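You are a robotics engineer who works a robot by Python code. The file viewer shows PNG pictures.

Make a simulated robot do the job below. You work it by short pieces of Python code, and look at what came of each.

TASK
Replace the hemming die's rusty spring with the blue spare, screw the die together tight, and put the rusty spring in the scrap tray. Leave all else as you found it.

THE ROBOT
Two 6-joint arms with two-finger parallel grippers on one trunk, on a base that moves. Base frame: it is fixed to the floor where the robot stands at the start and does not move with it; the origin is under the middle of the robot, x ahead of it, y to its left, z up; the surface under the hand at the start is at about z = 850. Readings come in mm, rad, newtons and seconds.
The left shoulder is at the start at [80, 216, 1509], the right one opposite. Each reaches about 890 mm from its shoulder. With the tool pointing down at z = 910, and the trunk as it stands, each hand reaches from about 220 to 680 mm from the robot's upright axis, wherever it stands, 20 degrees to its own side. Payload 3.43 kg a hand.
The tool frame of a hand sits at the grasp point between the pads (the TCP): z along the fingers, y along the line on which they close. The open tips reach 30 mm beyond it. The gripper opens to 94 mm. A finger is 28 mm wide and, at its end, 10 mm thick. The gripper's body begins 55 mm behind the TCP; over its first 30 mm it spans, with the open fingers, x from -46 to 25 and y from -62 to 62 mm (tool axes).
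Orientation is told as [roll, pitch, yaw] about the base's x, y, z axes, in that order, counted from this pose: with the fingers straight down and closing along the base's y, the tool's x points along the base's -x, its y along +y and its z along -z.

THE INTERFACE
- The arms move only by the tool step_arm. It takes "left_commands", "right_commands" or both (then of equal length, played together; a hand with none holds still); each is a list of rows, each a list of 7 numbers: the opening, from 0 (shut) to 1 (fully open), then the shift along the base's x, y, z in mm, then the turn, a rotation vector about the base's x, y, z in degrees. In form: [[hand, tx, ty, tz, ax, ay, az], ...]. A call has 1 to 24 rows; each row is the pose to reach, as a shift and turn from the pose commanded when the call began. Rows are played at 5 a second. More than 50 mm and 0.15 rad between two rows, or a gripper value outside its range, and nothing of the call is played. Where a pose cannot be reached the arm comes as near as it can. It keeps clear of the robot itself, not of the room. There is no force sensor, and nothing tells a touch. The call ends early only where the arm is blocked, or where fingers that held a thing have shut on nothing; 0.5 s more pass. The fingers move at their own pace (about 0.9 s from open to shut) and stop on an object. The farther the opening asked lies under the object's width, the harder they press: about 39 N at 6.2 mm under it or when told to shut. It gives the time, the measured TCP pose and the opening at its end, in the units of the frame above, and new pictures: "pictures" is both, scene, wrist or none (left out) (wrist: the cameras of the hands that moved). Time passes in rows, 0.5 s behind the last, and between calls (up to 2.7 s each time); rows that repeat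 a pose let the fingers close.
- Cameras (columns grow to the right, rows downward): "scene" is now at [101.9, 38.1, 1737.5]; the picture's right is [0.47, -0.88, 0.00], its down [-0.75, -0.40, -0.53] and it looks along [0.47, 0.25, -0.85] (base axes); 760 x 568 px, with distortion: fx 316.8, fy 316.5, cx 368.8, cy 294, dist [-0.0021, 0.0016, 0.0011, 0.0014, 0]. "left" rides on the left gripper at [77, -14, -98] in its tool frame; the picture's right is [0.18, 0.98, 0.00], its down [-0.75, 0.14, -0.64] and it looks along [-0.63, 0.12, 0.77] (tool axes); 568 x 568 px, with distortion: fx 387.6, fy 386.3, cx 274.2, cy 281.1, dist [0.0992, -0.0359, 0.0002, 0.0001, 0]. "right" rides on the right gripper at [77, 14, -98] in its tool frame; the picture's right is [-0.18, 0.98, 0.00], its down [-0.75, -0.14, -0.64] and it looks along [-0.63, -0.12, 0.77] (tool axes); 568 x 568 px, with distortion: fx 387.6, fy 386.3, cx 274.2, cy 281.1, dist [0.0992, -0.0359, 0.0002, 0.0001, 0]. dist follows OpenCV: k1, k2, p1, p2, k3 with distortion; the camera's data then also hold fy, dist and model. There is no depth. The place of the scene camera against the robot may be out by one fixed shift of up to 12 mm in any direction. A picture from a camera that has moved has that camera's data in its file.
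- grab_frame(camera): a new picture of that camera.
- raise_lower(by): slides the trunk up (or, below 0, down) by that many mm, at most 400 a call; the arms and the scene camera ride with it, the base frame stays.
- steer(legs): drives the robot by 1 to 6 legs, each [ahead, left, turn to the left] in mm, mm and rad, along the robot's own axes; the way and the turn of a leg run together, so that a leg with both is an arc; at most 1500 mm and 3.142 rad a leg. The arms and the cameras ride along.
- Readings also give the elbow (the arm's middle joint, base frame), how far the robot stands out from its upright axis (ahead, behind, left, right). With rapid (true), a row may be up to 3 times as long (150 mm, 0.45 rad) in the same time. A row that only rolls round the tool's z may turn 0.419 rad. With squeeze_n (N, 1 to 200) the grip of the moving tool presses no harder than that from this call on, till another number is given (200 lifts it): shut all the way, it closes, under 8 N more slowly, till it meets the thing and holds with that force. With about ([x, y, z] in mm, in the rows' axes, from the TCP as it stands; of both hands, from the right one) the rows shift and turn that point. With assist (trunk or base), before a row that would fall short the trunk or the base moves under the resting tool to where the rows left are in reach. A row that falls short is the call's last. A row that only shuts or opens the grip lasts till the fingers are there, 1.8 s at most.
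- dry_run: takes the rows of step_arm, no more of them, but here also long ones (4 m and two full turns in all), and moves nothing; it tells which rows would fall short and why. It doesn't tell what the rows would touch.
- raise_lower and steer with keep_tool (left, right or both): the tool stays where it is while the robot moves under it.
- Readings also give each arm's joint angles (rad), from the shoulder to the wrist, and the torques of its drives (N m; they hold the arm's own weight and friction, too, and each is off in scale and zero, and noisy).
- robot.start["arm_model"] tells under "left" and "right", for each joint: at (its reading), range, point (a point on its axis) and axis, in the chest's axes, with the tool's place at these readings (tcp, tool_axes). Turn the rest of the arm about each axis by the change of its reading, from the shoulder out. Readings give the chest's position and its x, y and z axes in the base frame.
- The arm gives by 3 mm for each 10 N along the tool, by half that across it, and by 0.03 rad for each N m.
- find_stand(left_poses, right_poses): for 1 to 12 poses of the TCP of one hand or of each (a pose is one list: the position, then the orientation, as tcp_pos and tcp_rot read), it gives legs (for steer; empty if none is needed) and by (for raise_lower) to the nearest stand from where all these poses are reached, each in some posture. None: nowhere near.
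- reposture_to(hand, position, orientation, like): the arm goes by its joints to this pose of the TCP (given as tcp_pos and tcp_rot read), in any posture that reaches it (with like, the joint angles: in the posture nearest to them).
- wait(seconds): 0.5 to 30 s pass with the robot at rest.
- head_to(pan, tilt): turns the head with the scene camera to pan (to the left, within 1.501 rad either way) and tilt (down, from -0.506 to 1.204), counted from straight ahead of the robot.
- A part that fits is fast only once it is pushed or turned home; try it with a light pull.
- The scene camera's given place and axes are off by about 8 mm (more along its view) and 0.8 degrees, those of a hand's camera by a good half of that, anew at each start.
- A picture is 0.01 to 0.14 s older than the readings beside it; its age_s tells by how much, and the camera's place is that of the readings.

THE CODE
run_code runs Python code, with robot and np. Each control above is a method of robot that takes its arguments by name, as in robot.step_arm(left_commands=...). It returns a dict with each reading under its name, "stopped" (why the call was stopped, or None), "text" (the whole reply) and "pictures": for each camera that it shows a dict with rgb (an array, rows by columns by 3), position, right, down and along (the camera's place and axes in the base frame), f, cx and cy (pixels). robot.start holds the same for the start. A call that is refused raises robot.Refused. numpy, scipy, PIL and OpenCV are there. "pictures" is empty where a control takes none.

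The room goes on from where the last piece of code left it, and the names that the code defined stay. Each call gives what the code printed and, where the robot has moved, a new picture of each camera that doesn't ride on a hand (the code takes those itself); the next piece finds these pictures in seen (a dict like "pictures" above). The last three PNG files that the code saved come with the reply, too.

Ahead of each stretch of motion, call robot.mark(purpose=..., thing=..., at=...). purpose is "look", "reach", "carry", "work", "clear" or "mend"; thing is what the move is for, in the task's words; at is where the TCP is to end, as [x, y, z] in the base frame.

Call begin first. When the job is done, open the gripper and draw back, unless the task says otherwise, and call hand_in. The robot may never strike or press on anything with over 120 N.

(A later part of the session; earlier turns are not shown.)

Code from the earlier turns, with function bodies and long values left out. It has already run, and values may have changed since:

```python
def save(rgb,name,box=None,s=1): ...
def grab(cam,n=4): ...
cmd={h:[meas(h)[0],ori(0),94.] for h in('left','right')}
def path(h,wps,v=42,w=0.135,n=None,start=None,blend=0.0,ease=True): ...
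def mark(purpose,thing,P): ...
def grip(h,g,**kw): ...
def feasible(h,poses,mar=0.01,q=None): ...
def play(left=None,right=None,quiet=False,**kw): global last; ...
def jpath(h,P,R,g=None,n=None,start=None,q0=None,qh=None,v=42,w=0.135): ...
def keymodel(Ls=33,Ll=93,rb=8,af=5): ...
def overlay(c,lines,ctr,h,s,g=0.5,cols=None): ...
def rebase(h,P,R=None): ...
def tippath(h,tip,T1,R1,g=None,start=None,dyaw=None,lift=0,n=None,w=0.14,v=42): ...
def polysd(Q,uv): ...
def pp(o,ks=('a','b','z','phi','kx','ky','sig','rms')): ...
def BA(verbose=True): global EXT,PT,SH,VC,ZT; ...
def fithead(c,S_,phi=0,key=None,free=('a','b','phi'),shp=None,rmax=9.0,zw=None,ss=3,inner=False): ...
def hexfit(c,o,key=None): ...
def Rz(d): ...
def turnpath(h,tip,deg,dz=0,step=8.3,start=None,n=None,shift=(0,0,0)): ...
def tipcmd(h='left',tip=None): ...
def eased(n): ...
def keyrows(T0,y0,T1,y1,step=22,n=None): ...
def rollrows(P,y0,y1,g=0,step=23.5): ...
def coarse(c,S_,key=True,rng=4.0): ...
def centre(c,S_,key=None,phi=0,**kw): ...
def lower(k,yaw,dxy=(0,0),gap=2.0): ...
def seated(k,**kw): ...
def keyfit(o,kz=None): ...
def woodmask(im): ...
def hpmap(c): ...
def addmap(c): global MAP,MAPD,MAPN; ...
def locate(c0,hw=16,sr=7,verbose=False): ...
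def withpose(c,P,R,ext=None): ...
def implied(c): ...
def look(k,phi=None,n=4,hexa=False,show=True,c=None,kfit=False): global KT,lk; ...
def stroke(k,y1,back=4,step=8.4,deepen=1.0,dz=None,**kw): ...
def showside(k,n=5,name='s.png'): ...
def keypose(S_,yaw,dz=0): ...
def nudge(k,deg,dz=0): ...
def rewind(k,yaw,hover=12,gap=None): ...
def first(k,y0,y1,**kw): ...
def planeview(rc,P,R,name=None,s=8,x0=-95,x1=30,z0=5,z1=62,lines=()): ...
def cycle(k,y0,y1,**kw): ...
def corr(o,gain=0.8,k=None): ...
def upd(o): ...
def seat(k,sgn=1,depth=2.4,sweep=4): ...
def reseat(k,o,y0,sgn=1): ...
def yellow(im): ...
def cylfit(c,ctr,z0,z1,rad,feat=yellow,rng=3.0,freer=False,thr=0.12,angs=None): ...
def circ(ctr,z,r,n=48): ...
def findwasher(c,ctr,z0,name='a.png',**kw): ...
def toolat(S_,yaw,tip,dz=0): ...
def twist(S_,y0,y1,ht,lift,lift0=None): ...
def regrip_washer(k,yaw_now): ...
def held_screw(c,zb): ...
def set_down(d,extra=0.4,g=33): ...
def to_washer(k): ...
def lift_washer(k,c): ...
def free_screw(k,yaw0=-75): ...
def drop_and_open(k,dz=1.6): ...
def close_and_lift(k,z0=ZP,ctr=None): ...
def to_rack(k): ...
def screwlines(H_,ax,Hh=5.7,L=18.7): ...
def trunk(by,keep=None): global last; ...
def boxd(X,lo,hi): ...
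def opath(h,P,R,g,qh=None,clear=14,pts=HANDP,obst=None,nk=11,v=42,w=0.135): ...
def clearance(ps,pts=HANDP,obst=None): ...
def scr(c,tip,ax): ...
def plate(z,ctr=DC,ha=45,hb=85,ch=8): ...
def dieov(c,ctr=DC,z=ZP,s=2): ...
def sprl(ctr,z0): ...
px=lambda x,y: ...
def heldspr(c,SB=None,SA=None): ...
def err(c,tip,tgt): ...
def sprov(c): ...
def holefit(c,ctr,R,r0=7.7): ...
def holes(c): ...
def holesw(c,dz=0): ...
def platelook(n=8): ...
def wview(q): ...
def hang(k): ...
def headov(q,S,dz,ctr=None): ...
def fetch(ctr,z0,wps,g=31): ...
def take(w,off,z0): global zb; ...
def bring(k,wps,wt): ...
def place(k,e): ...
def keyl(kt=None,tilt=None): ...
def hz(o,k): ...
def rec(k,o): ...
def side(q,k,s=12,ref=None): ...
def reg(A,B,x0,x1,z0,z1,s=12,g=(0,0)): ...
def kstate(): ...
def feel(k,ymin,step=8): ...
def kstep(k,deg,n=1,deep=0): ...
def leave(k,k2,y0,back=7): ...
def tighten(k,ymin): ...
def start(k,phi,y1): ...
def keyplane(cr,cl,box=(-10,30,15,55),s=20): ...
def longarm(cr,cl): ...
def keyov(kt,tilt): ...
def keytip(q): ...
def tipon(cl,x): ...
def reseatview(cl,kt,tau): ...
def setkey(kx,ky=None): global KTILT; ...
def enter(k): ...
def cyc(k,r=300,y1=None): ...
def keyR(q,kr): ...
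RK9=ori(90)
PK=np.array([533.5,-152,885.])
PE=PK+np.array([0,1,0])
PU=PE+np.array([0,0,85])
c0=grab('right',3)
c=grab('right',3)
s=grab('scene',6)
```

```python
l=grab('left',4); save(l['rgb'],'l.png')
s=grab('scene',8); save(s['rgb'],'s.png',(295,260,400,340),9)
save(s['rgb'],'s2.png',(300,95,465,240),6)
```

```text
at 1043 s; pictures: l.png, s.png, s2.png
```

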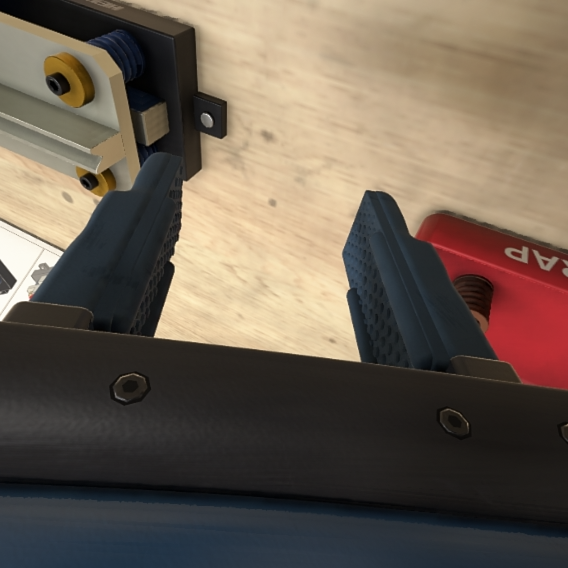

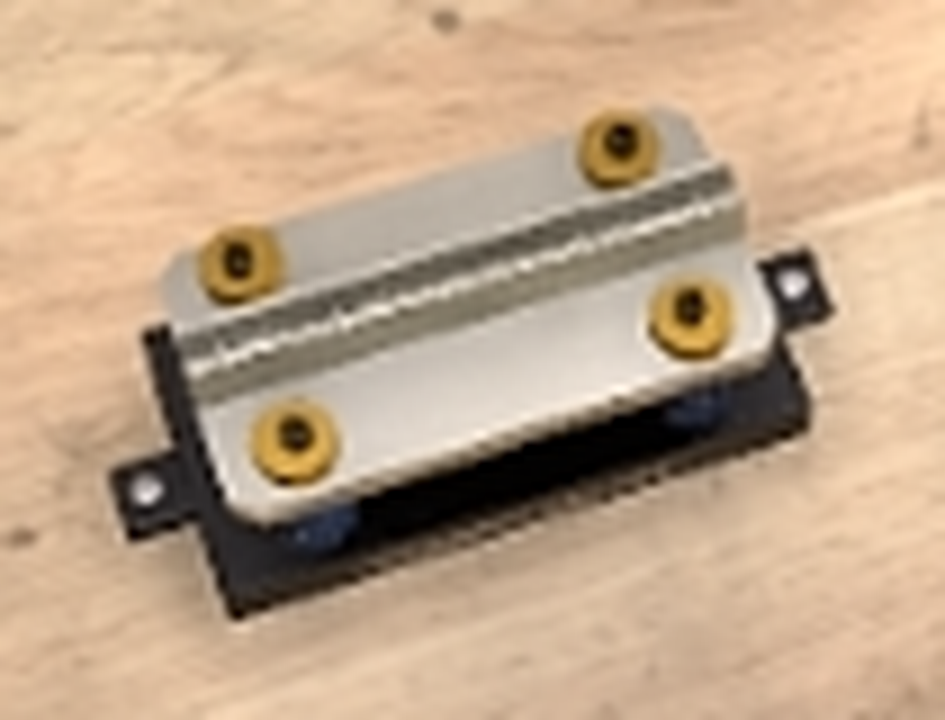

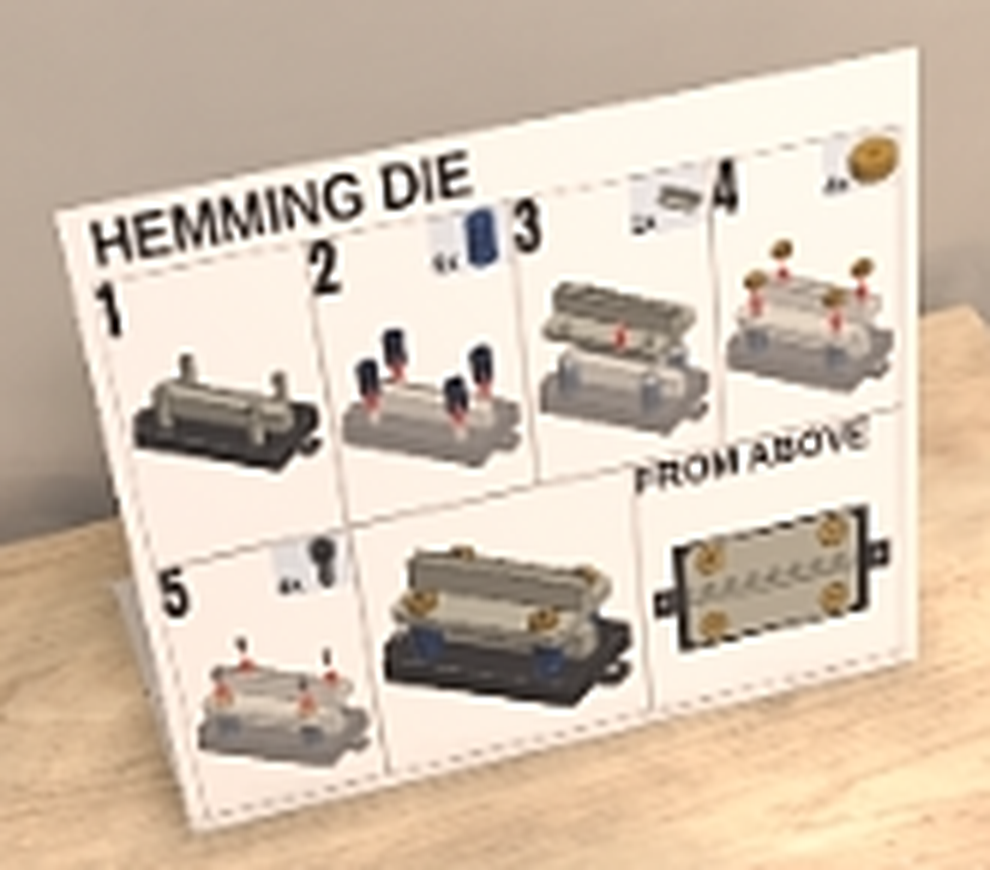

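Request:
hand_in()

```text
Handed in.
```

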